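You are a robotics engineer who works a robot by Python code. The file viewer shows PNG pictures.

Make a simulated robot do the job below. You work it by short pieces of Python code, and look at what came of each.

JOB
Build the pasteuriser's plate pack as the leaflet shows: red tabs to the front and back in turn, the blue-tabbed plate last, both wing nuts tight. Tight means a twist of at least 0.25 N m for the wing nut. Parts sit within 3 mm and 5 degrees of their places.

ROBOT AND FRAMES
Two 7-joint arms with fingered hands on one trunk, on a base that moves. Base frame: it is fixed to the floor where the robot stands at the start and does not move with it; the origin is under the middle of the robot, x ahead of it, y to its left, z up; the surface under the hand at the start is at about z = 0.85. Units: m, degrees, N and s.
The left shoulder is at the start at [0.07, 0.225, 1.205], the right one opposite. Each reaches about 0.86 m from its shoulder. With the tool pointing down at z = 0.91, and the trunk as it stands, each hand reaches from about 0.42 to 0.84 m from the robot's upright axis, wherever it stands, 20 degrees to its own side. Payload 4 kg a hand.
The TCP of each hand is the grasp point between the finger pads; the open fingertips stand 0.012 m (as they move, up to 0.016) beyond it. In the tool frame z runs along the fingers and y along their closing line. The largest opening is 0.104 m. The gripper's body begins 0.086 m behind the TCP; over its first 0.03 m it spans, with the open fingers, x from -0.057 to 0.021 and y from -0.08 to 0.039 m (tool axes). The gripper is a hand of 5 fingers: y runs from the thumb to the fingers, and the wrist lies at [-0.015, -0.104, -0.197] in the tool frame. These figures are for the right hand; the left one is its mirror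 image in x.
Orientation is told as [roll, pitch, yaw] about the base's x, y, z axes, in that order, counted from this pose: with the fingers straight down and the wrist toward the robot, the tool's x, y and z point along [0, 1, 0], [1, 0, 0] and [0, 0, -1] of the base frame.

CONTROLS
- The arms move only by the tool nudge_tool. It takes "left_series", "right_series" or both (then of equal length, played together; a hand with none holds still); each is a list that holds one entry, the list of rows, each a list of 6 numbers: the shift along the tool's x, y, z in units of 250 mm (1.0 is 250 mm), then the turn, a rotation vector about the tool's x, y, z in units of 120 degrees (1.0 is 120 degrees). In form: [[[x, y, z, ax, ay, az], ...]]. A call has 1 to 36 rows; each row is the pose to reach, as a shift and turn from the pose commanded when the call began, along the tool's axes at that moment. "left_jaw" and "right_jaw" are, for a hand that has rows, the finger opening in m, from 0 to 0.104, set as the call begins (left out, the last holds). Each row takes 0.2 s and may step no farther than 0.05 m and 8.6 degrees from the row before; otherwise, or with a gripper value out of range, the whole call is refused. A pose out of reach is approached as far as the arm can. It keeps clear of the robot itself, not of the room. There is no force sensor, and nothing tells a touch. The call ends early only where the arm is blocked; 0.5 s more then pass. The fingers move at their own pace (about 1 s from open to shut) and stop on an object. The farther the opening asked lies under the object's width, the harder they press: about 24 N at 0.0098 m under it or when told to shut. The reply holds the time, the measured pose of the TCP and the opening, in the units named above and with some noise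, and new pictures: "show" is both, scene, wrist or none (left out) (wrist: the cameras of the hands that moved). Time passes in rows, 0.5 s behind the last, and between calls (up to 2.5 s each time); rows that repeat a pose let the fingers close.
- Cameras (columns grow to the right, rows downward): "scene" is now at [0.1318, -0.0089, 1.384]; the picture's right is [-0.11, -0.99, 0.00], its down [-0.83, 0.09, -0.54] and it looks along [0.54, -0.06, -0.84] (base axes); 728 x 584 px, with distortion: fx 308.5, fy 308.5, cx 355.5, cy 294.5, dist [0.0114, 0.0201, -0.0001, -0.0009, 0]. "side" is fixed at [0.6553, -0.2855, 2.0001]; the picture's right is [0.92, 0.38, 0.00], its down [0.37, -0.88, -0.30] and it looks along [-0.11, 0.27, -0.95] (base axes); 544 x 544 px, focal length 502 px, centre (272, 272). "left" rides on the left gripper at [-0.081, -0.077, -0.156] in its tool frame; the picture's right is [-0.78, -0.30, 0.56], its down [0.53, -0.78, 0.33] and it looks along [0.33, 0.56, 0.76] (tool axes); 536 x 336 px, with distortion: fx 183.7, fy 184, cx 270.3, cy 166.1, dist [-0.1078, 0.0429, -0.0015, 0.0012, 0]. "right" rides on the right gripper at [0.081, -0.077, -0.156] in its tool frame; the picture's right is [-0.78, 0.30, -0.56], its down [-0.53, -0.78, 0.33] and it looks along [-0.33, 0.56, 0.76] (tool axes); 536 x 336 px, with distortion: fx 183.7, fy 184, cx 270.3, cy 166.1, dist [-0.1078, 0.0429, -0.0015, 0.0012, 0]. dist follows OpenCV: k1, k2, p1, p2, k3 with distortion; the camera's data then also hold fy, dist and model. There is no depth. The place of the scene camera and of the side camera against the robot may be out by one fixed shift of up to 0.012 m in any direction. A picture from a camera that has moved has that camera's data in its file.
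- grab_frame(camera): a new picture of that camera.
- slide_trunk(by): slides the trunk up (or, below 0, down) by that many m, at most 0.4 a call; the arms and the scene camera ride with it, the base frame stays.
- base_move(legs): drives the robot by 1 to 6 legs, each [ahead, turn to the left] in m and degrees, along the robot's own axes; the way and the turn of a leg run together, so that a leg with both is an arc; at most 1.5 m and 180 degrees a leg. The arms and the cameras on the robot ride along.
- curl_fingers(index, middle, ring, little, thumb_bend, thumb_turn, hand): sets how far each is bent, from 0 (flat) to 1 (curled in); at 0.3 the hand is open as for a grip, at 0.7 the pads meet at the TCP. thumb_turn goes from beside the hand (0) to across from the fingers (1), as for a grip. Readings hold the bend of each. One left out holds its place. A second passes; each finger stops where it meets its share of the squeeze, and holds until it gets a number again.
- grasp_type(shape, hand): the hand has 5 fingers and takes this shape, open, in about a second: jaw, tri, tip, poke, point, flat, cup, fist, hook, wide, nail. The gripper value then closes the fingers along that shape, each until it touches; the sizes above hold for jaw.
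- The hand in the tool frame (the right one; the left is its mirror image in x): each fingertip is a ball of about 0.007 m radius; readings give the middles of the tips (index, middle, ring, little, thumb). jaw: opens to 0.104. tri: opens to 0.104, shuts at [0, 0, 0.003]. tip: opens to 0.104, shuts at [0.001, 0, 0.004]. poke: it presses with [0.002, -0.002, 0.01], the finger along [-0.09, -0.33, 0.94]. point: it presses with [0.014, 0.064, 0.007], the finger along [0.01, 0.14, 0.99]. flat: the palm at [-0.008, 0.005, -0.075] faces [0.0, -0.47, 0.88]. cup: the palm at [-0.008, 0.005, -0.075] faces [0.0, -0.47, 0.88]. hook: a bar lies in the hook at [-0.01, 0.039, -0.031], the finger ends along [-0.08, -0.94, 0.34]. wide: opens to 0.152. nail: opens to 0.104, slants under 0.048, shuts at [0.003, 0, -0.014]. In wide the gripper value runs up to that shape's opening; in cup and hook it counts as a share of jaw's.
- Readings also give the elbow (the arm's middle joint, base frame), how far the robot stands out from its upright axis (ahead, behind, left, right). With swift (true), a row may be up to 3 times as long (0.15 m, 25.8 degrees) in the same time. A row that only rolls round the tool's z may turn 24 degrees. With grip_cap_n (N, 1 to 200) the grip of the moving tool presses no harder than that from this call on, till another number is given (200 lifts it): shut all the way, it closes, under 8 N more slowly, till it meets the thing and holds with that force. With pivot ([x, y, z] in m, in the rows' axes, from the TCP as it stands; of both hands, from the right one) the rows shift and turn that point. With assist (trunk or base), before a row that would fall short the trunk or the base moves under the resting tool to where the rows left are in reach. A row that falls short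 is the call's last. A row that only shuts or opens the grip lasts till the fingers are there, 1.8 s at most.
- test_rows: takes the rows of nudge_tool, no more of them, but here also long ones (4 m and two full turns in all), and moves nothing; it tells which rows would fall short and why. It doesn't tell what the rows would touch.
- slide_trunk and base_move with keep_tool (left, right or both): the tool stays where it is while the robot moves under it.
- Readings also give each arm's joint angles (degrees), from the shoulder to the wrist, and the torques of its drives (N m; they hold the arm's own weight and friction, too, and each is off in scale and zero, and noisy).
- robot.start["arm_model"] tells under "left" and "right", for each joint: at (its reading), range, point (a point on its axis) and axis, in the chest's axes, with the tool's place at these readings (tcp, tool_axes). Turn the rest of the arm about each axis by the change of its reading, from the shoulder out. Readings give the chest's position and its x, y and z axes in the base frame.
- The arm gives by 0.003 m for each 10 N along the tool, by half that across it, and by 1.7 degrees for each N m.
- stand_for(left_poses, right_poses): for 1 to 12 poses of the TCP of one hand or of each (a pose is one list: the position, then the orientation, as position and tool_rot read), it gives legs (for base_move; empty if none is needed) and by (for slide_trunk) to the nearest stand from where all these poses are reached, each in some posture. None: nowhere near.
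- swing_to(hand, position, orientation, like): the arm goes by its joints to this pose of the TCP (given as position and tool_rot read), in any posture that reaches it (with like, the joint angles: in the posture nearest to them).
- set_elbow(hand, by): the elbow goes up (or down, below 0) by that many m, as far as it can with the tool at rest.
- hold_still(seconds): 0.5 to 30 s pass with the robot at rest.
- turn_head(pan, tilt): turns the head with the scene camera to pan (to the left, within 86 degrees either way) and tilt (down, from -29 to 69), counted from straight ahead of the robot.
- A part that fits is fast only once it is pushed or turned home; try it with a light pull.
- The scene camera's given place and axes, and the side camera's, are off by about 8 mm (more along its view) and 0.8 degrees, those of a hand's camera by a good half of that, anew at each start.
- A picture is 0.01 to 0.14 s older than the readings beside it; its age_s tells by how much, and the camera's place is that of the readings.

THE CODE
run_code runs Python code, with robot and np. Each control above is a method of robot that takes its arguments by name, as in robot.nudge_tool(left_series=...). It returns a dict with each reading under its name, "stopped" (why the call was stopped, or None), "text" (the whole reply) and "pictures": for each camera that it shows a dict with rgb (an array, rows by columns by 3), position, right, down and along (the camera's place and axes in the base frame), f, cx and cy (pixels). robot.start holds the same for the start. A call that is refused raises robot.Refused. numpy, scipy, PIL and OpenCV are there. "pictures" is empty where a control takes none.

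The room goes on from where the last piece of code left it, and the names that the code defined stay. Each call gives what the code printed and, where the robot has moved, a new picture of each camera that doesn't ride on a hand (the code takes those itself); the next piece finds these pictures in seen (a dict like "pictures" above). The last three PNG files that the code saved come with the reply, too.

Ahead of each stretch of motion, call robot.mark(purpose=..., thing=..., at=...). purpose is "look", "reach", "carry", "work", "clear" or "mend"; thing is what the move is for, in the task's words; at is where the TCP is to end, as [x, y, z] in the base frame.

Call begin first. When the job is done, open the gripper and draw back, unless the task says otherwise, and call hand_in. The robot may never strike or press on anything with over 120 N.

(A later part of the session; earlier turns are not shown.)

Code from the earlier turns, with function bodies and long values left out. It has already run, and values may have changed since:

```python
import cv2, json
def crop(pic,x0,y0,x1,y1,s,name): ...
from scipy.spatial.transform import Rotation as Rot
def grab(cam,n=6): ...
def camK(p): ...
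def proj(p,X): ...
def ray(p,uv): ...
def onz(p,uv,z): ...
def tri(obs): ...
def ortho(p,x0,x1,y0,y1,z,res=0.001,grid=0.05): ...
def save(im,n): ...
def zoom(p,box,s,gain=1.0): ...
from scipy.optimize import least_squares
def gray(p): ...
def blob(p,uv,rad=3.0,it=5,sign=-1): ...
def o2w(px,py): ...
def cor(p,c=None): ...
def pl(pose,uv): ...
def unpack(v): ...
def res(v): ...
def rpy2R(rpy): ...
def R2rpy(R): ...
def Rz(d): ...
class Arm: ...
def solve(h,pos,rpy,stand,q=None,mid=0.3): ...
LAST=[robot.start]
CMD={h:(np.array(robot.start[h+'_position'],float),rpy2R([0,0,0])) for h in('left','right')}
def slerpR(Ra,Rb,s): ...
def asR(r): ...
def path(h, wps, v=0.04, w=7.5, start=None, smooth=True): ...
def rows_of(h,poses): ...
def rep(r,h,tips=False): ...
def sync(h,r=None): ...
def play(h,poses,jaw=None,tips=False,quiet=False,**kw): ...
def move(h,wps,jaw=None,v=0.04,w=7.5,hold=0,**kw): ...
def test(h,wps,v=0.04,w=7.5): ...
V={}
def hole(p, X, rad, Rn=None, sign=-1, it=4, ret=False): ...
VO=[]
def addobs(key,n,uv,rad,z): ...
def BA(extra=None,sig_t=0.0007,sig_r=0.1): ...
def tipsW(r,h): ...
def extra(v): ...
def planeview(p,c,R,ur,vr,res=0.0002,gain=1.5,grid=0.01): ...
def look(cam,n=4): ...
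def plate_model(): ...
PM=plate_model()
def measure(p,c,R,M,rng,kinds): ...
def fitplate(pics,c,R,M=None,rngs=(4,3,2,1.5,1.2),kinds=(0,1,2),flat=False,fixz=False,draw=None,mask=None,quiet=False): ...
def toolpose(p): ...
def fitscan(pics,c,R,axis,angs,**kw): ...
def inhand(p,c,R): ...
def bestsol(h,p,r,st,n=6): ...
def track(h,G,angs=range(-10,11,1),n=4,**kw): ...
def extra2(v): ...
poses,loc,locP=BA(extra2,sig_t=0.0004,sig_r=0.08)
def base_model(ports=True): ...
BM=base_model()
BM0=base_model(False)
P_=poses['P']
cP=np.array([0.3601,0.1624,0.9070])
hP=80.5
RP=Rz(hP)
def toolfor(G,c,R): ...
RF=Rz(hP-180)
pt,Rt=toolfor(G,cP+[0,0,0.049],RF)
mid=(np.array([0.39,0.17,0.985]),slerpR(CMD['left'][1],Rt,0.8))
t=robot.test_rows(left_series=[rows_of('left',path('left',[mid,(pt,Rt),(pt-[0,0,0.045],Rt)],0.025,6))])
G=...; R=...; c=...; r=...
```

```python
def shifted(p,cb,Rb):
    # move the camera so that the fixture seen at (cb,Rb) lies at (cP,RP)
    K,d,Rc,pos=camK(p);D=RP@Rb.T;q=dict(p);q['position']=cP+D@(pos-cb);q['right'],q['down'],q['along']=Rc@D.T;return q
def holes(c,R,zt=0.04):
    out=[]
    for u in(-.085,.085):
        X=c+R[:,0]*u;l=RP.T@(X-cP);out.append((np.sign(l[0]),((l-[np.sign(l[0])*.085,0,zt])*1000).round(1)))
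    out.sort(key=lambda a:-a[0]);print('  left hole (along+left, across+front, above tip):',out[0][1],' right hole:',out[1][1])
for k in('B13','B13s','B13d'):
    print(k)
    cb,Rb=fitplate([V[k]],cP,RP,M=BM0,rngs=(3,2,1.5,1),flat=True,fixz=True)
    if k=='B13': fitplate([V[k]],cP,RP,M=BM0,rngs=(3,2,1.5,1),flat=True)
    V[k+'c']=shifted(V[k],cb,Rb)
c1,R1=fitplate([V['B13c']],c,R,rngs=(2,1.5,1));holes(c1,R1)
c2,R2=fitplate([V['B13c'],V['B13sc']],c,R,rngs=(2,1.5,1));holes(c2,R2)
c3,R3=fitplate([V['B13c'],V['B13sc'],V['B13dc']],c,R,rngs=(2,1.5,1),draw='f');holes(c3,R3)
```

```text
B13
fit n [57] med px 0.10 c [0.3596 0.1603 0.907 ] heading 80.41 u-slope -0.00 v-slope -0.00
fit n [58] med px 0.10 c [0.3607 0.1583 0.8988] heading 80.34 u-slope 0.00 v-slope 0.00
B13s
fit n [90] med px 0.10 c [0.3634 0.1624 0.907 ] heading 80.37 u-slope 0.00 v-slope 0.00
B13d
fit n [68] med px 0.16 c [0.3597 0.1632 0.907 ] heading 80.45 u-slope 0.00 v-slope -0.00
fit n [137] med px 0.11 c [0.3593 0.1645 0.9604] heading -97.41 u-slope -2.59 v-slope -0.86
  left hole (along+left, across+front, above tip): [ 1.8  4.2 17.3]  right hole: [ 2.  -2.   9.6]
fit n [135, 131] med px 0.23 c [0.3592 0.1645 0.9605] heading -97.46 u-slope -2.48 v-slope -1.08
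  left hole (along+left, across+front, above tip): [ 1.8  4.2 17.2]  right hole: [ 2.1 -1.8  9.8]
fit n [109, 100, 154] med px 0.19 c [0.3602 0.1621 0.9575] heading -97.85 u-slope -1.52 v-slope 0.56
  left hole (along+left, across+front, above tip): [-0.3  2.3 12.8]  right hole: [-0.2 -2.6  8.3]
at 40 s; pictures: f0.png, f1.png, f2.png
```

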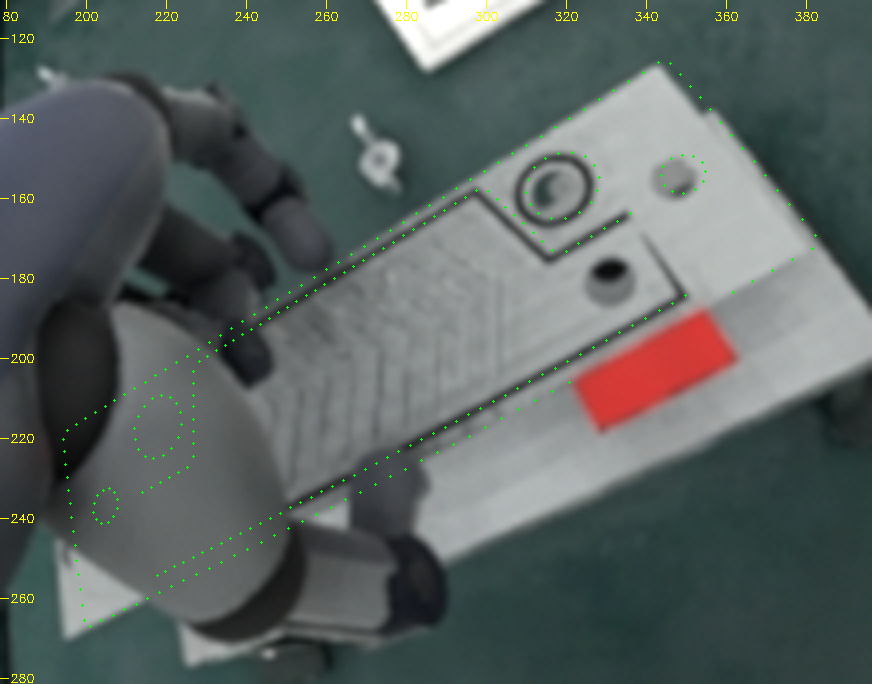

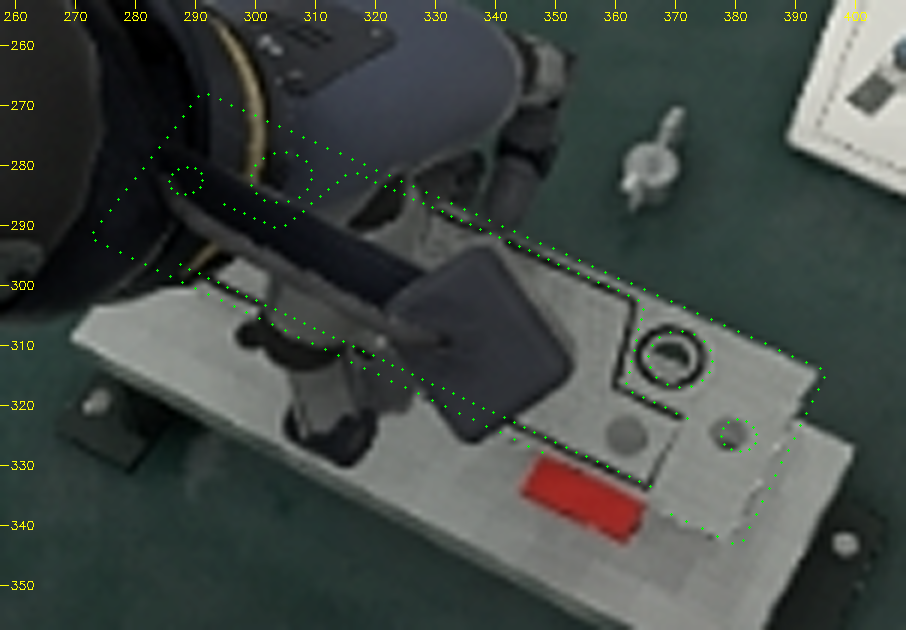

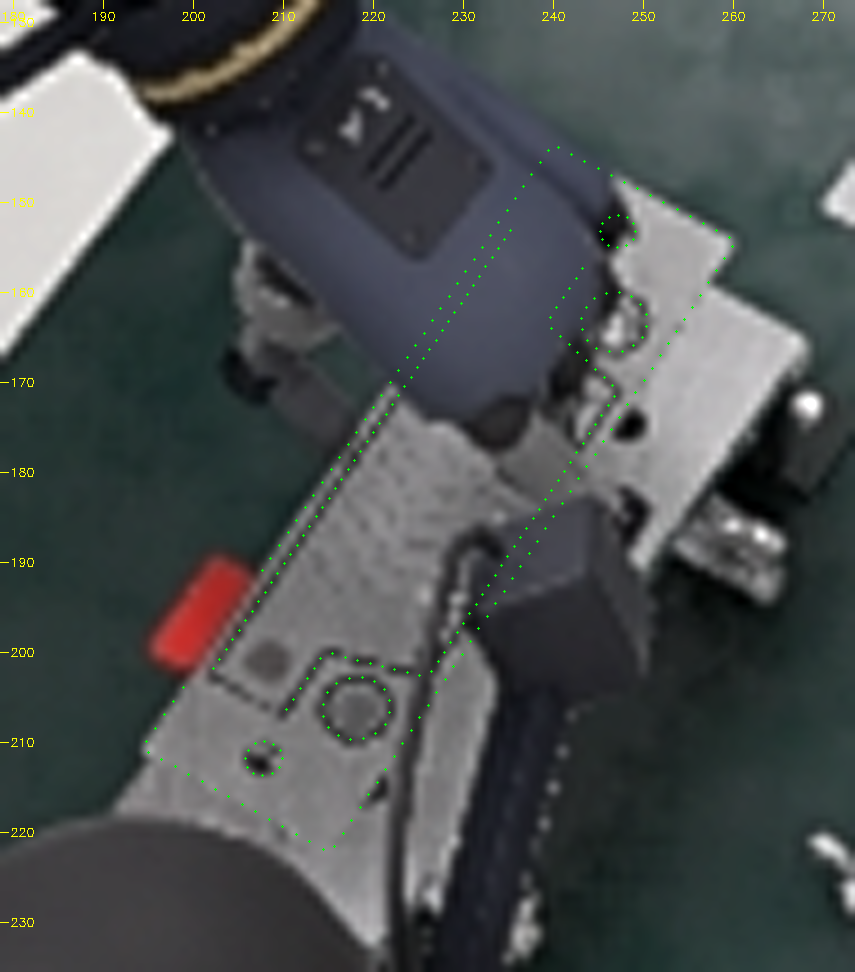

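```python
save(planeview(V['B13'],cP,RP,(-.14,.14),(-.06,.07),0.00016,1.3),'a.png')
save(planeview(V['B13s'],cP,RP,(-.14,.14),(-.06,.07),0.00016,1.3),'b.png')
save(planeview(V['B12'],cP,RP,(-.14,.14),(-.06,.07),0.00016,1.3),'c.png')
print(toolpose(V['B13'])[0],R2rpy(toolpose(V['B13'])[1]),CMD['left'][0],R2rpy(CMD['left'][1]))
print(RP.T@(cor(V['B13'])['position']-cP),RP.T@(cor(V['B13s'])['position']-cP))
```

```text
[0.35763531 0.15944429 0.95553133] [-4.89852125 -0.27999646 -9.80946029] [0.35795511 0.16019847 0.9532713 ] [-5.15028933 -0.15805852 -9.85701892]
[-0.06763158  0.07396526  0.19977407] [-0.15378203  0.20769937  0.47749825]
at 40 s; pictures: a.png, b.png, c.png
```

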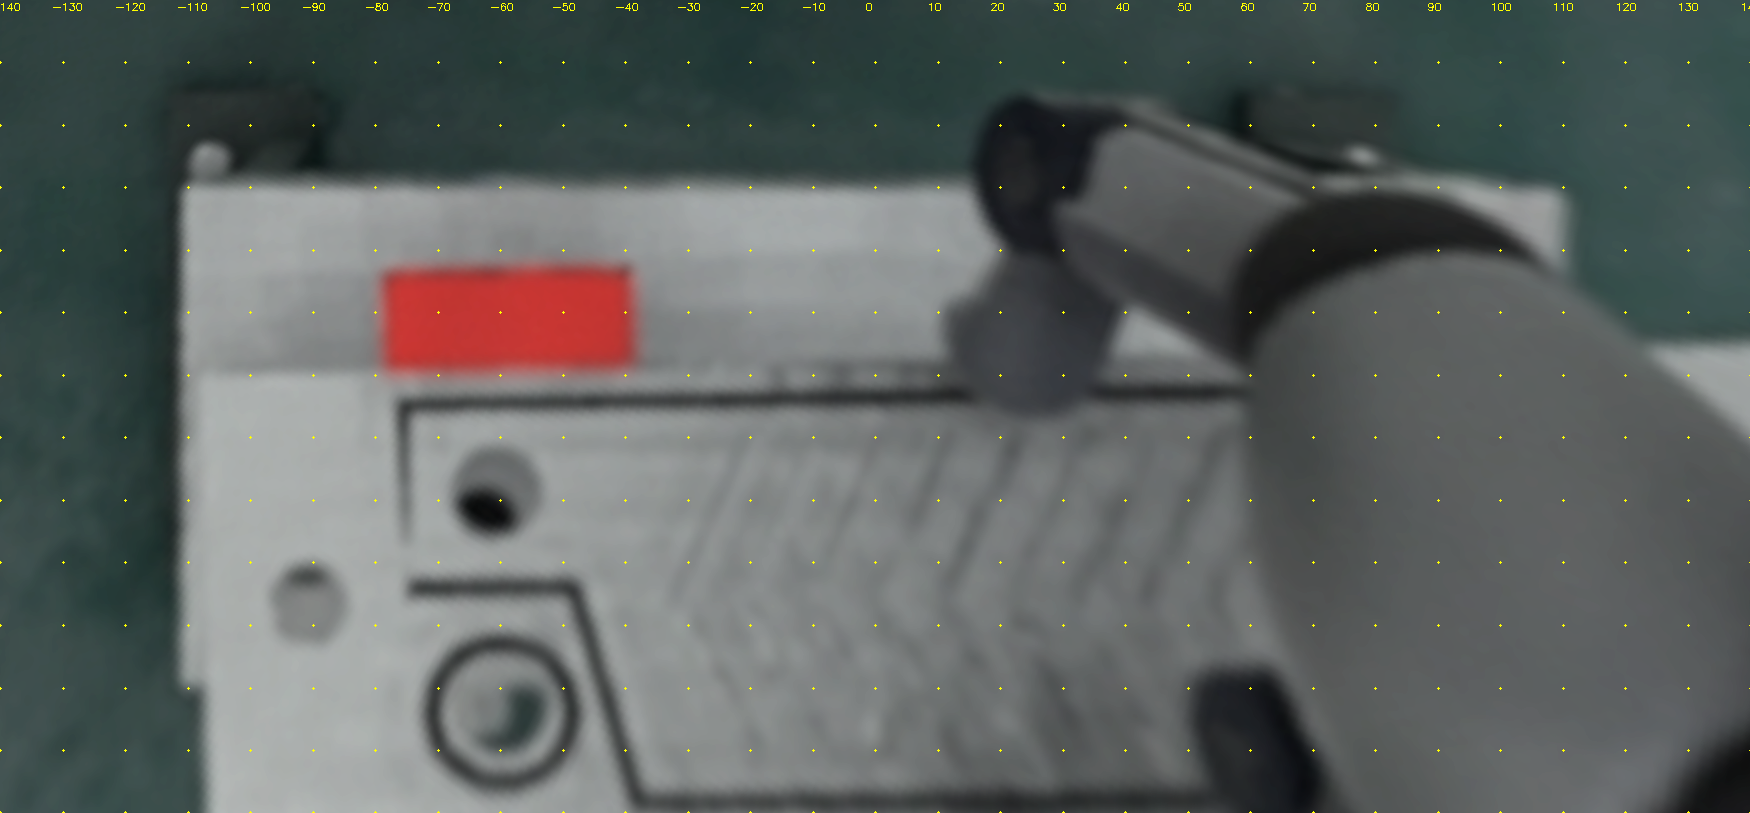

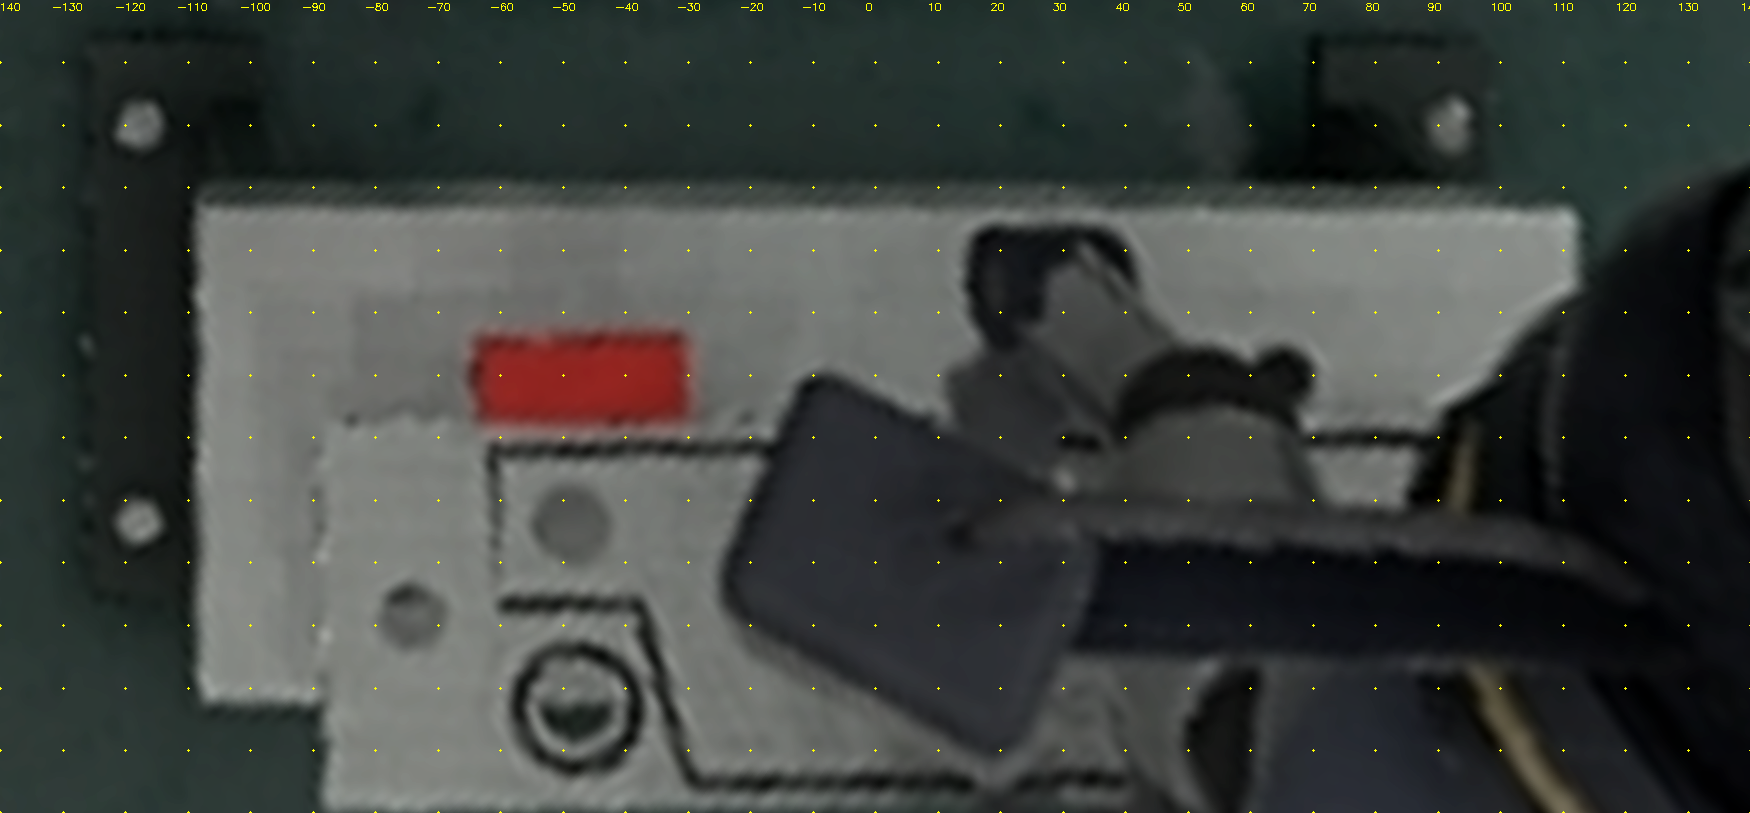

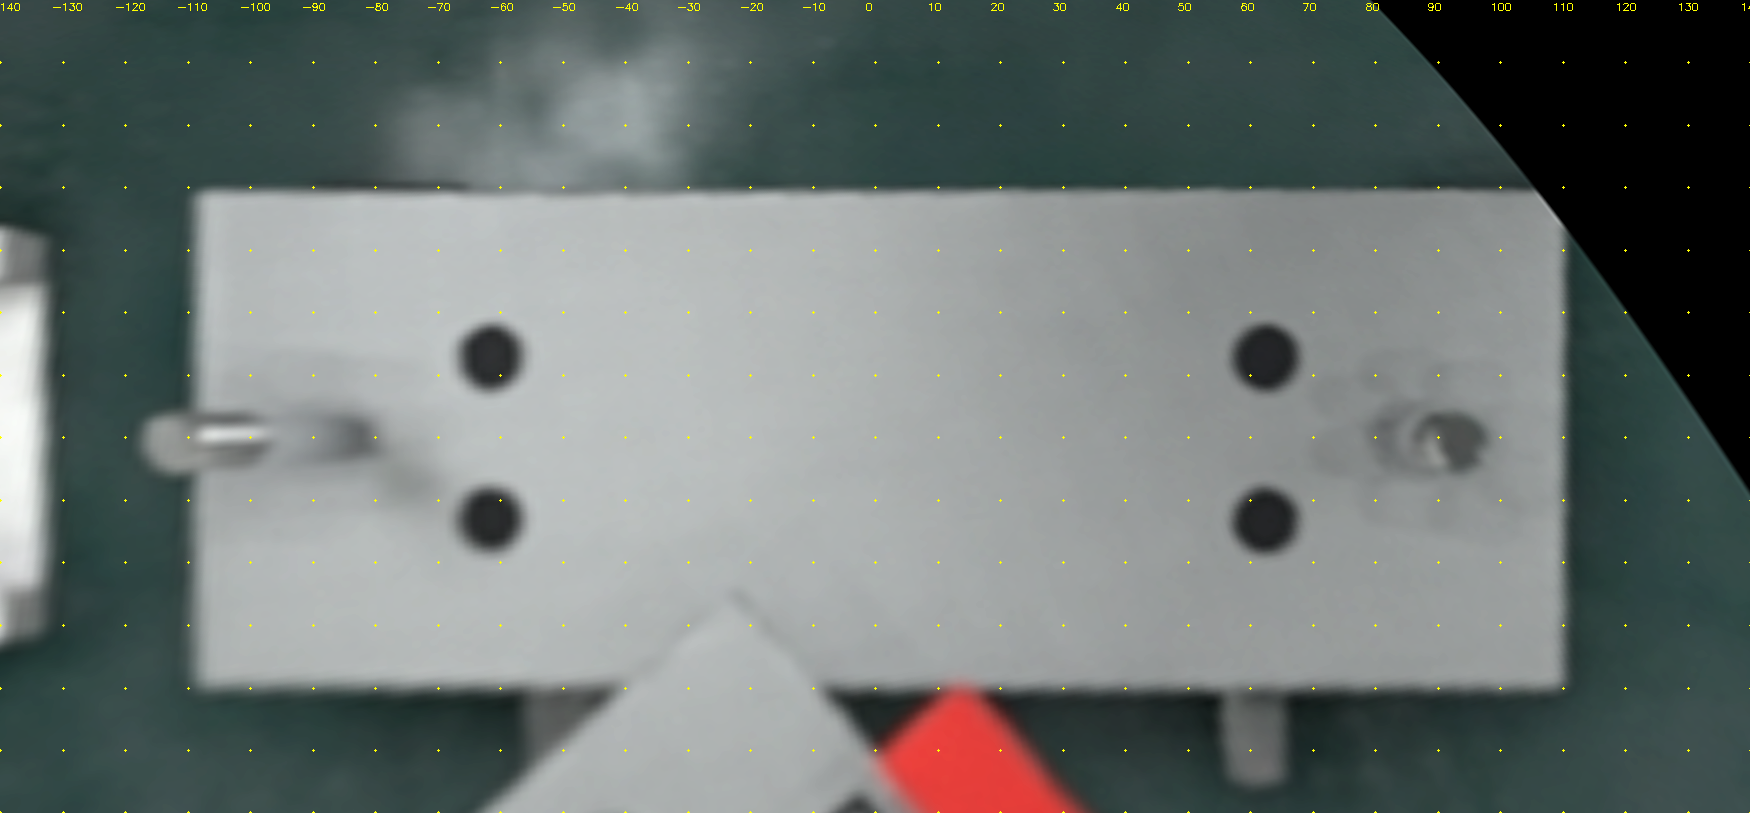

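```python
def base_model(ports=True,L=109.3,W=39.8):
    M=[]
    def seg(a,b,kind,z,st=0.003,m=0.002):
        a=np.array(a)/1000;b=np.array(b)/1000;Ln=np.linalg.norm(b-a);d=(b-a)/Ln;n=np.array([d[1],-d[0]])
        for s in np.linspace(m,Ln-m,max(2,int(Ln/st))): M.append((np.r_[a+d*s,z],np.r_[n,0],kind))
    g=[(-L,-W),(L,-W),(L,W),(-L,W),(-L,-W)]
    for i,(a,b) in enumerate(zip(g,g[1:])): seg(a,b,1,0,0.002 if i%2 else 0.004)
    return np.array([m[0] for m in M]),np.array([m[1] for m in M]),np.array([m[2] for m in M])
BM0=base_model()
def wshift(p,d):
    # world shift d[:3] of the camera, and turn d[3:] about the fixture's middle
    K,dd,Rc,pos=camK(p);D=Rot.from_rotvec(d[3:]).as_matrix();q=dict(p);q['position']=cP+D@(pos-cP)+d[:3];q['right'],q['down'],q['along']=Rc@D.T;return q
PRI={'left':(0.0013,0.12),'right':(0.0013,0.12),'scene':(0.0025,0.2),'side':(0.001,0.05)}
def joint(pics,c,R,M=None,half=(0.098,0.028),rngs=(3,2,1.5,1.2,1.0),draw=None,d0=None,kinds=(0,1,2),quiet=False):
    M=M or PM;c=np.array(c,float);R=np.array(R);ds=np.zeros((len(pics),6)) if d0 is None else np.array(d0)
    for rng in rngs:
        D=[]
        for p,d in zip(pics,ds):
            q=wshift(p,d)
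            poly=proj(cor(q),c+np.array([[a*(half[0]+.002),b*(half[1]+.002),0] for a,b in((1,1),(1,-1),(-1,-1),(-1,1))])@R.T).astype(np.float32)
            g=p['rgb'].astype(int)
            def green(u):
                px=g[int(round(u[1])),int(round(u[0]))];return px[1]-px[0]>=3 or px.sum()<130
            mb=[m for m in measure(q,cP,RP,BM0,rng,(1,)) if cv2.pointPolygonTest(poly,(float(m[1][0]),float(m[1][1])),False)<0 and green(m[1]+3*m[2])]
            mp=measure(q,c,R,M,rng,kinds)
            D.append((p,cP+BM0[0][[m[0] for m in mb]]@RP.T,np.array([m[1] for m in mb]).reshape(-1,2),np.array([m[2] for m in mb]).reshape(-1,2),
                      M[0][[m[0] for m in mp]],np.array([m[1] for m in mp]).reshape(-1,2),np.array([m[2] for m in mp]).reshape(-1,2)))
        fs=max(0.2,rng/6)
        def rob(r): return np.sign(r)*np.sqrt(np.log1p((r/fs)**2))*fs/0.45
        def f(v,raw=False):
            R2=Rot.from_rotvec(v[3:6]).as_matrix()@R;r=[];rr=[]
            for k,(p,Xb,ub,nb,Xp,up,n_) in enumerate(D):
                d=v[6+6*k:12+6*k];q=cor(wshift(p,d))
                eb=((proj(q,Xb)-ub)*nb).sum(1) if len(Xb) else np.zeros(0);ep=((proj(q,c+v[:3]+Xp@R2.T)-up)*n_).sum(1) if len(Xp) else np.zeros(0)
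                st,sr=PRI[p['name']];r+=[rob(eb),rob(ep),d[:3]/st,d[3:]/np.radians(sr)];rr.append((len(eb),round(float(np.median(abs(eb))),2) if len(eb) else 0,len(ep),round(float(np.median(abs(ep))),2) if len(ep) else 0))
            return rr if raw else np.concatenate(r)
        s=least_squares(f,np.r_[np.zeros(6),ds.ravel()],x_scale=np.tile([1e-3]*3+[5e-3]*3,1+len(pics)),max_nfev=25)
        info=f(s.x,True);c=c+s.x[:3];R=Rot.from_rotvec(s.x[3:6]).as_matrix()@R;ds=s.x[6:].reshape(-1,6)
    if not quiet:
        for p,d,i in zip(pics,ds,info): print('  ',p['name'],i,(d[:3]*1000).round(1),np.degrees(d[3:]).round(2))
    print('joint c',c.round(4),'heading %.2f'%np.degrees(np.arctan2(R[1,0],R[0,0])),'u-slope %.2f v-slope %.2f'%tuple(np.degrees(np.arcsin(R[2,:2]))));holes(c,R)
    if draw:
        for k,(p,d) in enumerate(zip(pics,ds)):
            q=cor(wshift(p,d));u=proj(q,np.vstack([c+M[0]@R.T,cP+BM0[0]@RP.T]));H,W=p['rgb'].shape[:2]
            x0,y0=np.maximum(u.min(0)-10,0).astype(int);x1,y1=np.minimum(u.max(0)+10,[W,H]).astype(int);sc=max(2,int(1100/max(x1-x0,y1-y0)))
            im=zoom(p,(x0,y0,x1,y1),sc,1.4)
            for a in u: cv2.circle(im,tuple(((a-[x0,y0]+.5)*sc).astype(int).tolist()),1,(0,255,0),-1)
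            t=np.linspace(0,2*np.pi,16,endpoint=False)
            for uu in(-.085,.085):
                for a in proj(q,cP+np.c_[uu+.0033*np.cos(t),.0033*np.sin(t),np.full(16,.04)]@RP.T): cv2.circle(im,tuple(((a-[x0,y0]+.5)*sc).astype(int).tolist()),1,(255,0,255),-1)
            save(im,'%s%d.png'%(draw,k))
    return c,R,ds
c1,R1,d1=joint([V['B13']],c,R)
c2,R2,d2=joint([V['B13'],V['B13s'],V['B13d']],c1,R1,d0=np.vstack([d1,[-0.003,0,0,0,0,0],np.zeros(6)]),rngs=(2,1.5,1.2,1),draw='f')
```

```text
left (68, 0.1, 138, 0.1) [ 1.   1.2 -2.4] [-0.03 -0.    0.07]
joint c [0.3598 0.1635 0.958 ] heading -97.39 u-slope -2.65 v-slope -0.74
  left hole (along+left, across+front, above tip): [ 0.9  3.6 14.9]  right hole: [ 1.2 -2.7  7.1]
   left (72, 0.1, 132, 0.1) [ 0.9  1.3 -2.3] [-0.09 -0.06  0.06]
   scene (109, 0.1, 130, 0.1) [-2.5 -0.5 -1.7] [0.07 0.1  0.16]
   side (38, 0.21, 153, 0.1) [ 0.5  0.5 -0.1] [-0.01  0.    0.01]
joint c [0.3602 0.1639 0.9569] heading -97.90 u-slope -1.55 v-slope -0.37
  left hole (along+left, across+front, above tip): [ 1.4  2.5 12.2]  right hole: [ 1.5 -2.3  7.6]
at 40 s; pictures: f0.png, f1.png, f2.png
```

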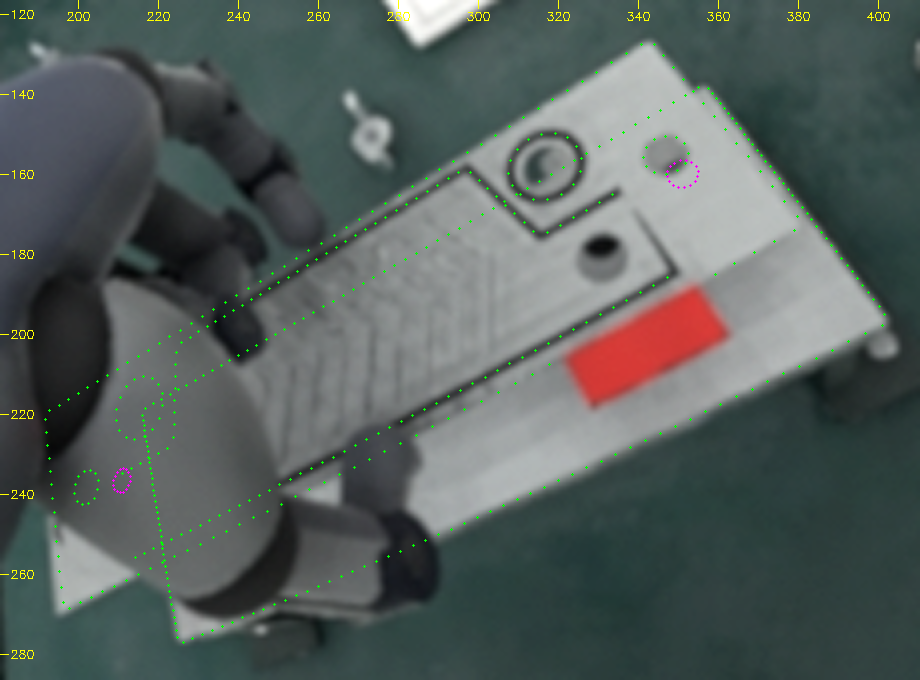

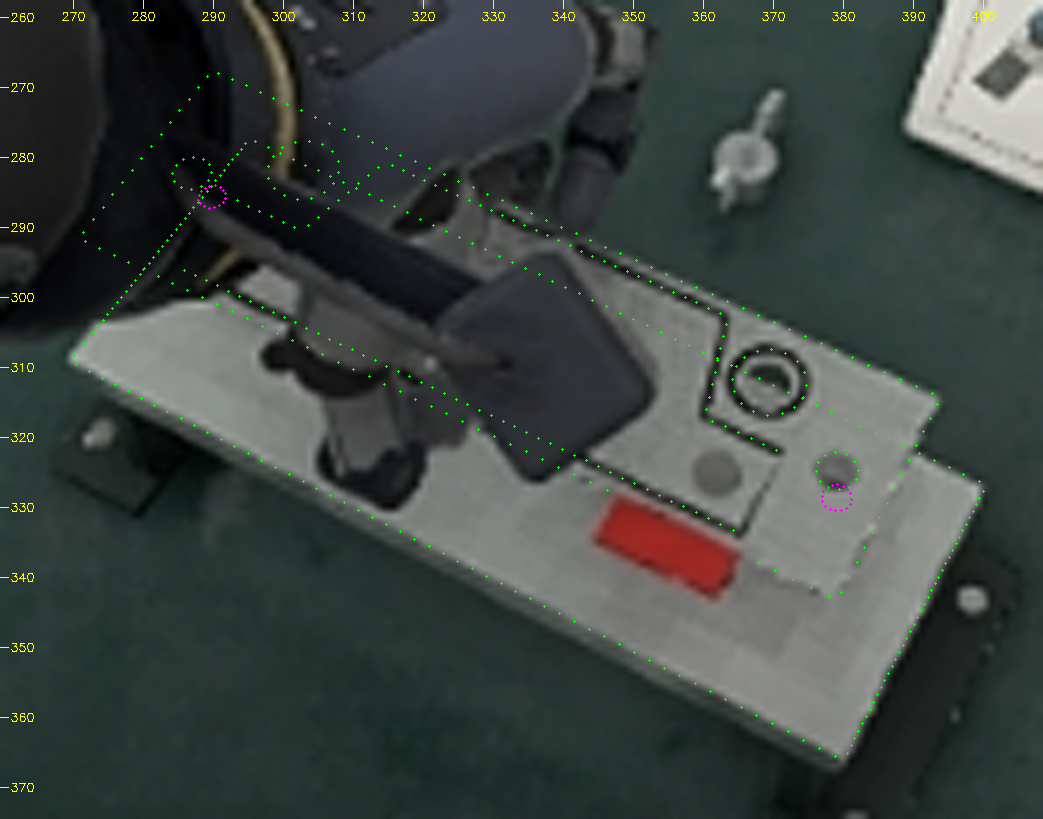

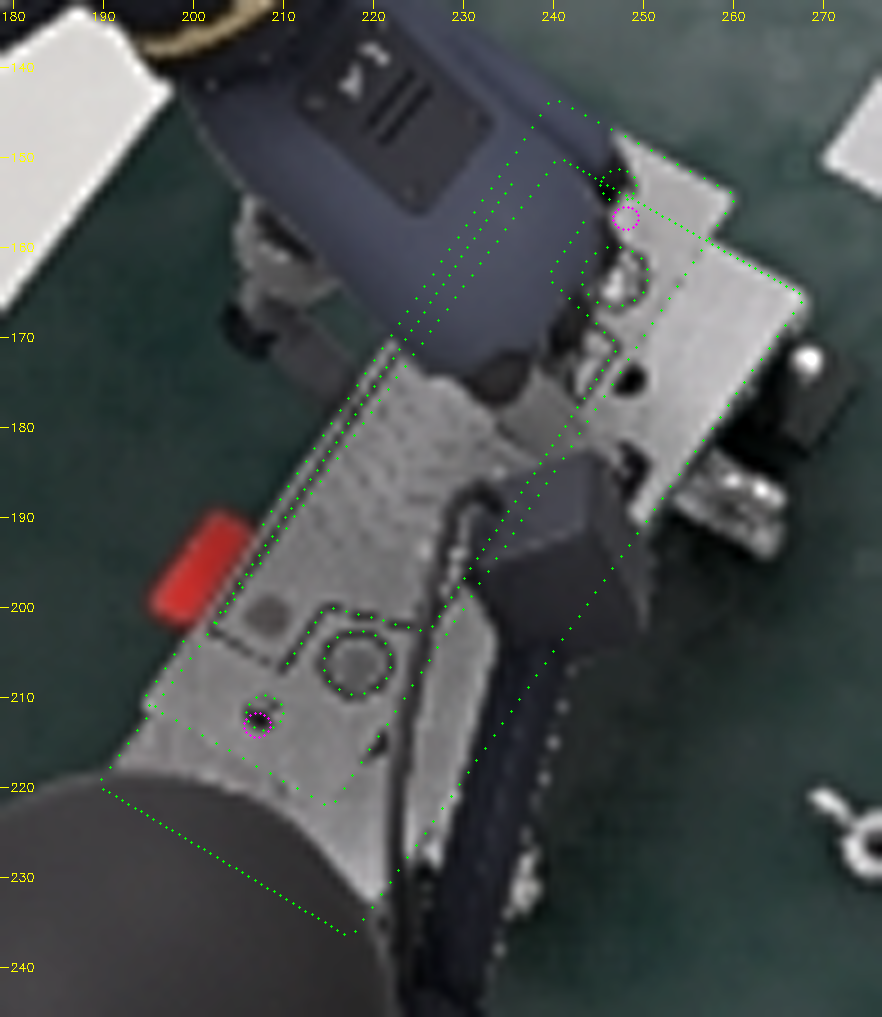

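```python
def corr(h,c,R,ct,Rtg):
    D=Rtg@R.T;p,Rt=CMD[h];return (np.array(ct)+D@(p-c),D@Rt)
def Ry(d): return Rot.from_euler('y',d,degrees=True).as_matrix()
def check(h,key,c,R,draw='f',M=None,half=(0.098,0.028),cams=('scene','side'),**kw):
    V[key]=look(h)
    for k in cams: V[key+k]=look(k)
    c1,R1=fitscan([V[key]],c,R,R[:,1],np.arange(-4,4.1,1),M=M,quiet=True)
    c1,R1,d1=joint([V[key]],c1,R1,M=M,half=half,quiet=True,**kw)
    d0=[d1[0]]+[DS.get(k,np.zeros(6)) for k in cams]
    c2,R2,d2=joint([V[key]]+[V[key+k] for k in cams],c1,R1,M=M,half=half,d0=d0,rngs=(2.5,1.5,1.2,1),draw=draw,**kw)
    for k,d in zip(cams,d2[1:]): DS[k]=d
    return c2,R2
DS={'scene':d2[1],'side':d2[2]}
ct=cP+[0,0,0.0435];Rtg=RF@Ry(0.4)
r=move('left',[corr('left',c2,R2,ct,Rtg)],v=0.004,tips=True)
c2,R2=check('left','B14',ct,Rtg)
```

```text
t 41.0 left pos [0.3585 0.1598 0.9492] rot [-6.1, -0.8, -11.4] gap 0.052 err mm [0.8 1.1 2.3] deg [ 0.1 -0.3  0.1] stopped None
   q [37.2, 21.9, -51.0, 131.8, 33.9, -94.5, 38.0] elbow [0.1022, 0.4143, 0.9672] chest [0.0008, 0.0006, 1.206] tq [10.95, -1.12, 3.7, 2.56, -0.22, 0.83, -0.09]
   bend [0.57, 1.0, 1.0, 1.0, 0.4, 1.0] tips [[-0.0006, 0.0335, -0.0109], [0.0093, -0.0024, -0.0592], [0.0244, -0.0038, -0.0651], [0.0366, -0.0062, -0.0702], [-0.0016, -0.0306, -0.0117]]
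joint c [0.3612 0.1627 0.9492] heading -100.38 u-slope -0.74 v-slope 0.96
  left hole (along+left, across+front, above tip): [ 0.5 -2.3  3.3]  right hole: [0.5 0.3 1.1]
   left (70, 0.1, 126, 0.1) [ 2.2  1.1 -1.4] [-0.08 -0.03  0.09]
   scene (101, 0.11, 149, 0.1) [-2.5 -0.5 -1.7] [0.07 0.05 0.14]
   side (34, 0.2, 163, 0.1) [0.5 0.7 0. ] [-0.01  0.    0.  ]
joint c [0.3604 0.1631 0.9507] heading -100.32 u-slope -0.75 v-slope 0.01
  left hole (along+left, across+front, above tip): [ 0.8 -1.4  4.9]  right hole: [0.8 1.  2.6]
at 41 s; pictures: scene, side, f0.png, f1.png, f2.png
```

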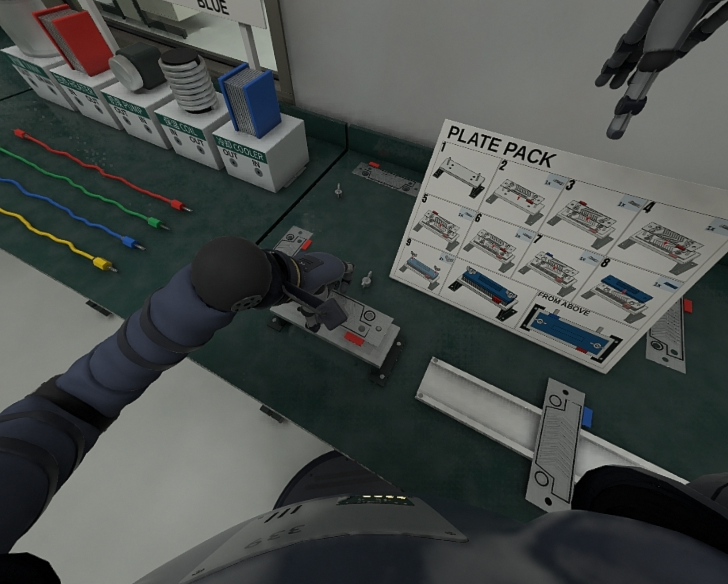

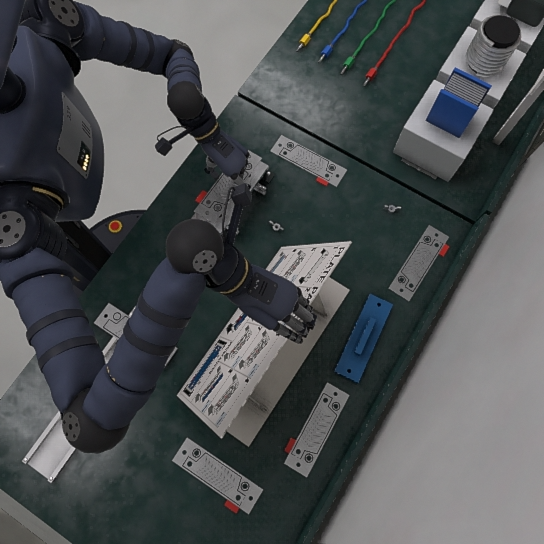

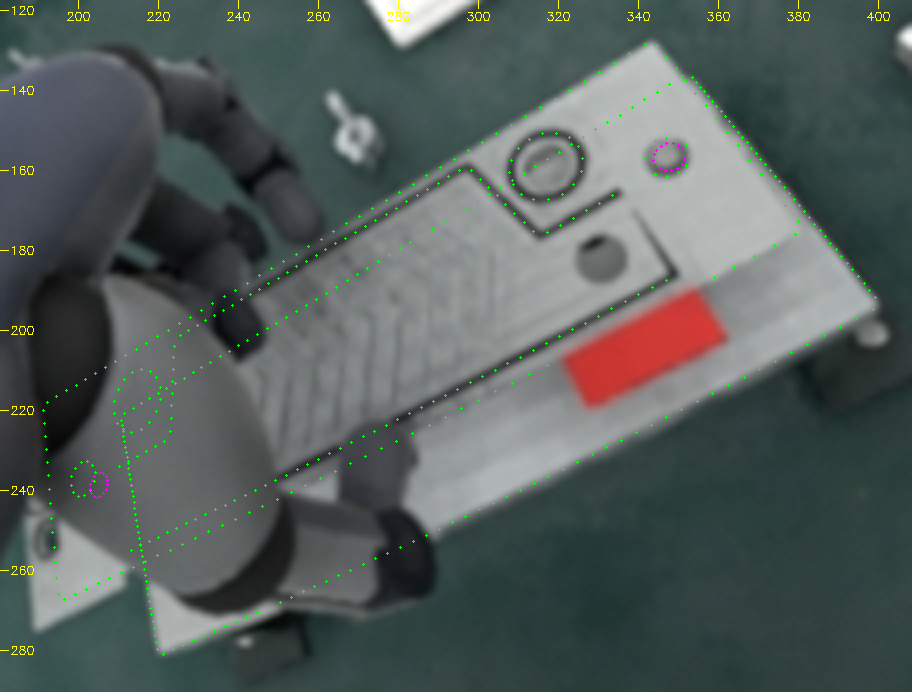

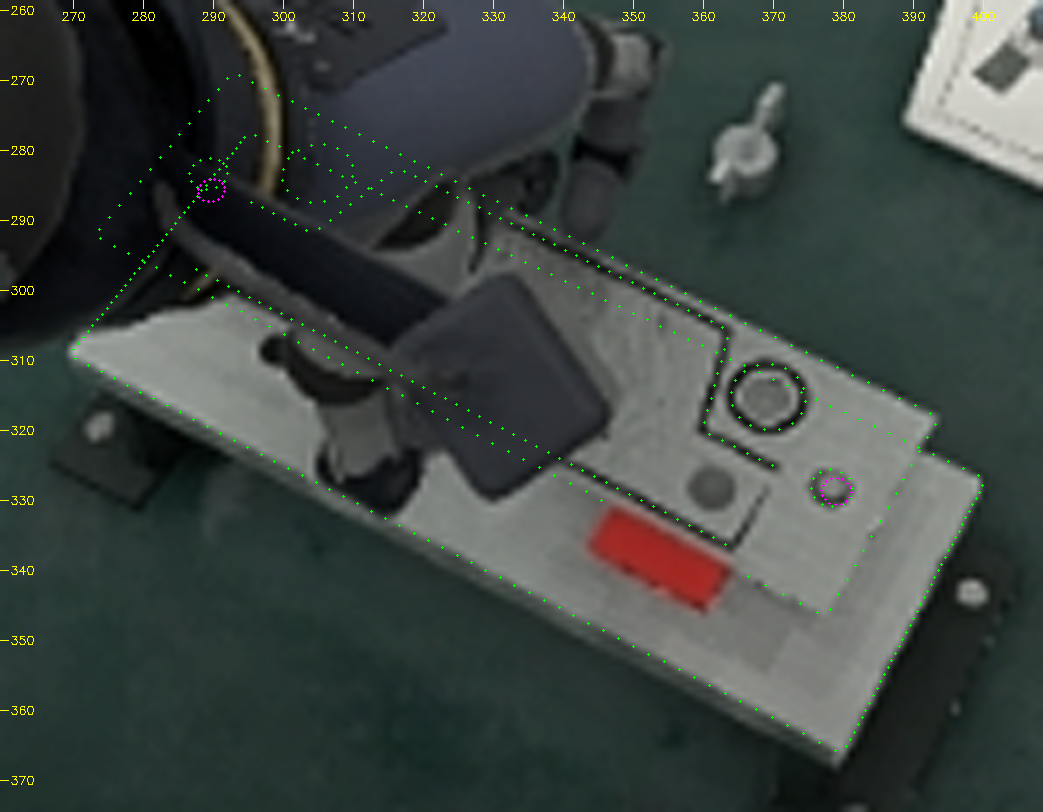

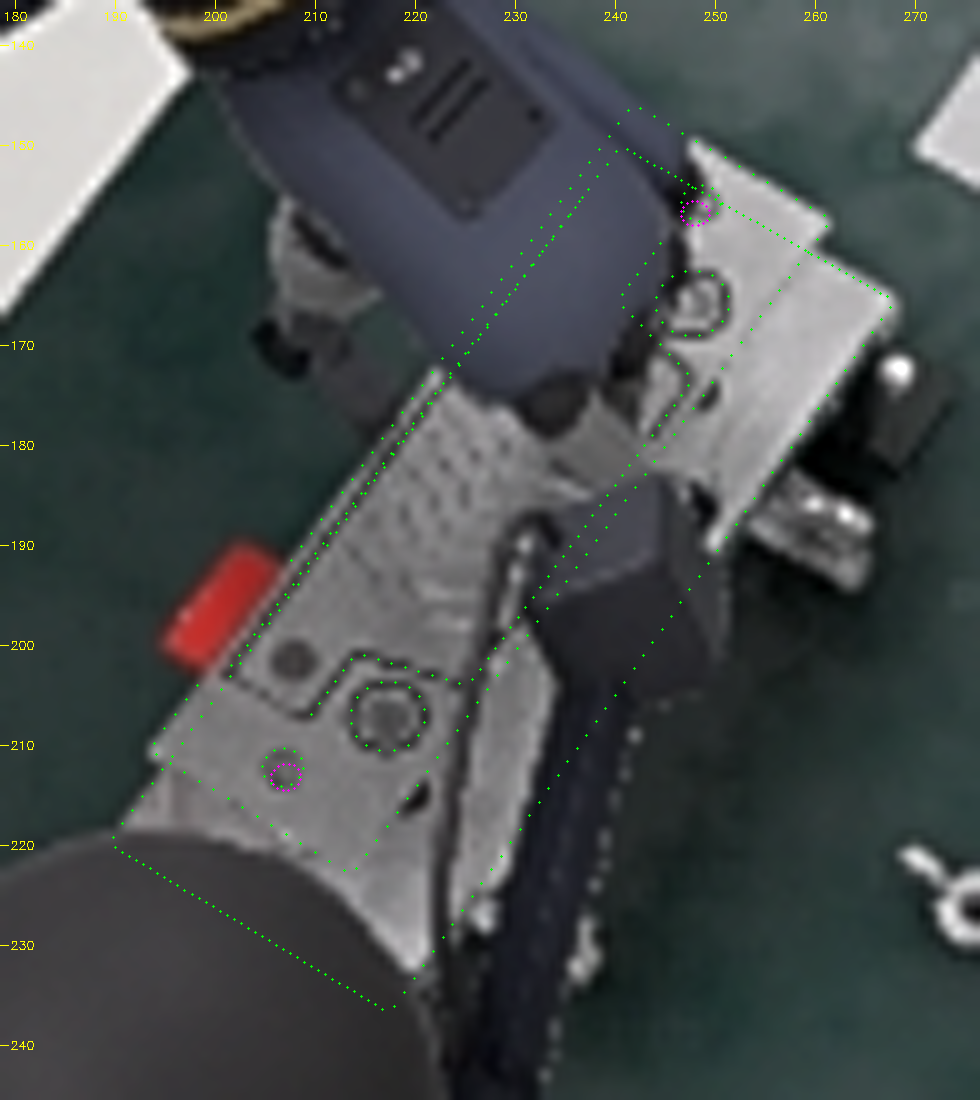

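```python
cm=c2+RP@[-0.0001,-0.0002,0]
p1=corr('left',cm,R2,cP+[0,0,0.0432],RF@Ry(0.4))
r=move('left',[p1,(p1[0]-[0,0,0.010],None)],v=0.0025,tips=True)
c2,R2=check('left','B15',cP+[0,0,0.033],RF@Ry(0.4))
```

```text
t 42.3 left pos [0.3578 0.1579 0.9391] rot [-6.6, -0.6, -10.9] gap 0.052 err mm [ 0.5 -0.2  2.7] deg [ 0.  -0.  -0.3] stopped None
   q [35.5, 22.4, -51.4, 131.3, 32.8, -92.7, 38.1] elbow [0.095, 0.4157, 0.9586] chest [0.0006, 0.0006, 1.206] tq [11.03, -1.02, 3.28, 3.28, -0.09, 0.79, -0.09]
   bend [0.57, 1.0, 1.0, 1.0, 0.4, 1.0] tips [[-0.0006, 0.0335, -0.0109], [0.0093, -0.0024, -0.0592], [0.0244, -0.0038, -0.0651], [0.0366, -0.0062, -0.0702], [-0.0016, -0.0306, -0.0117]]
joint c [0.36   0.162  0.9398] heading -99.54 u-slope -0.86 v-slope 0.46
  left hole (along+left, across+front, above tip): [-0.4 -0.  -5.9]  right hole: [-0.4  0.1 -8.4]
   left (85, 0.1, 132, 0.1) [ 0.7  0.2 -1.9] [-0.11 -0.02  0.04]
   scene (89, 0.1, 141, 0.1) [-2.7 -0.4 -1.3] [0.09 0.02 0.12]
   side (29, 0.21, 170, 0.1) [0.5 0.8 0.1] [-0.    0.    0.01]
joint c [0.36   0.1626 0.9399] heading -100.06 u-slope 0.42 v-slope -0.01
  left hole (along+left, across+front, above tip): [ 0.2 -0.7 -7.8]  right hole: [ 0.2  1.  -6.5]
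at 42 s; pictures: scene, side, f0.png, f1.png, f2.png
```

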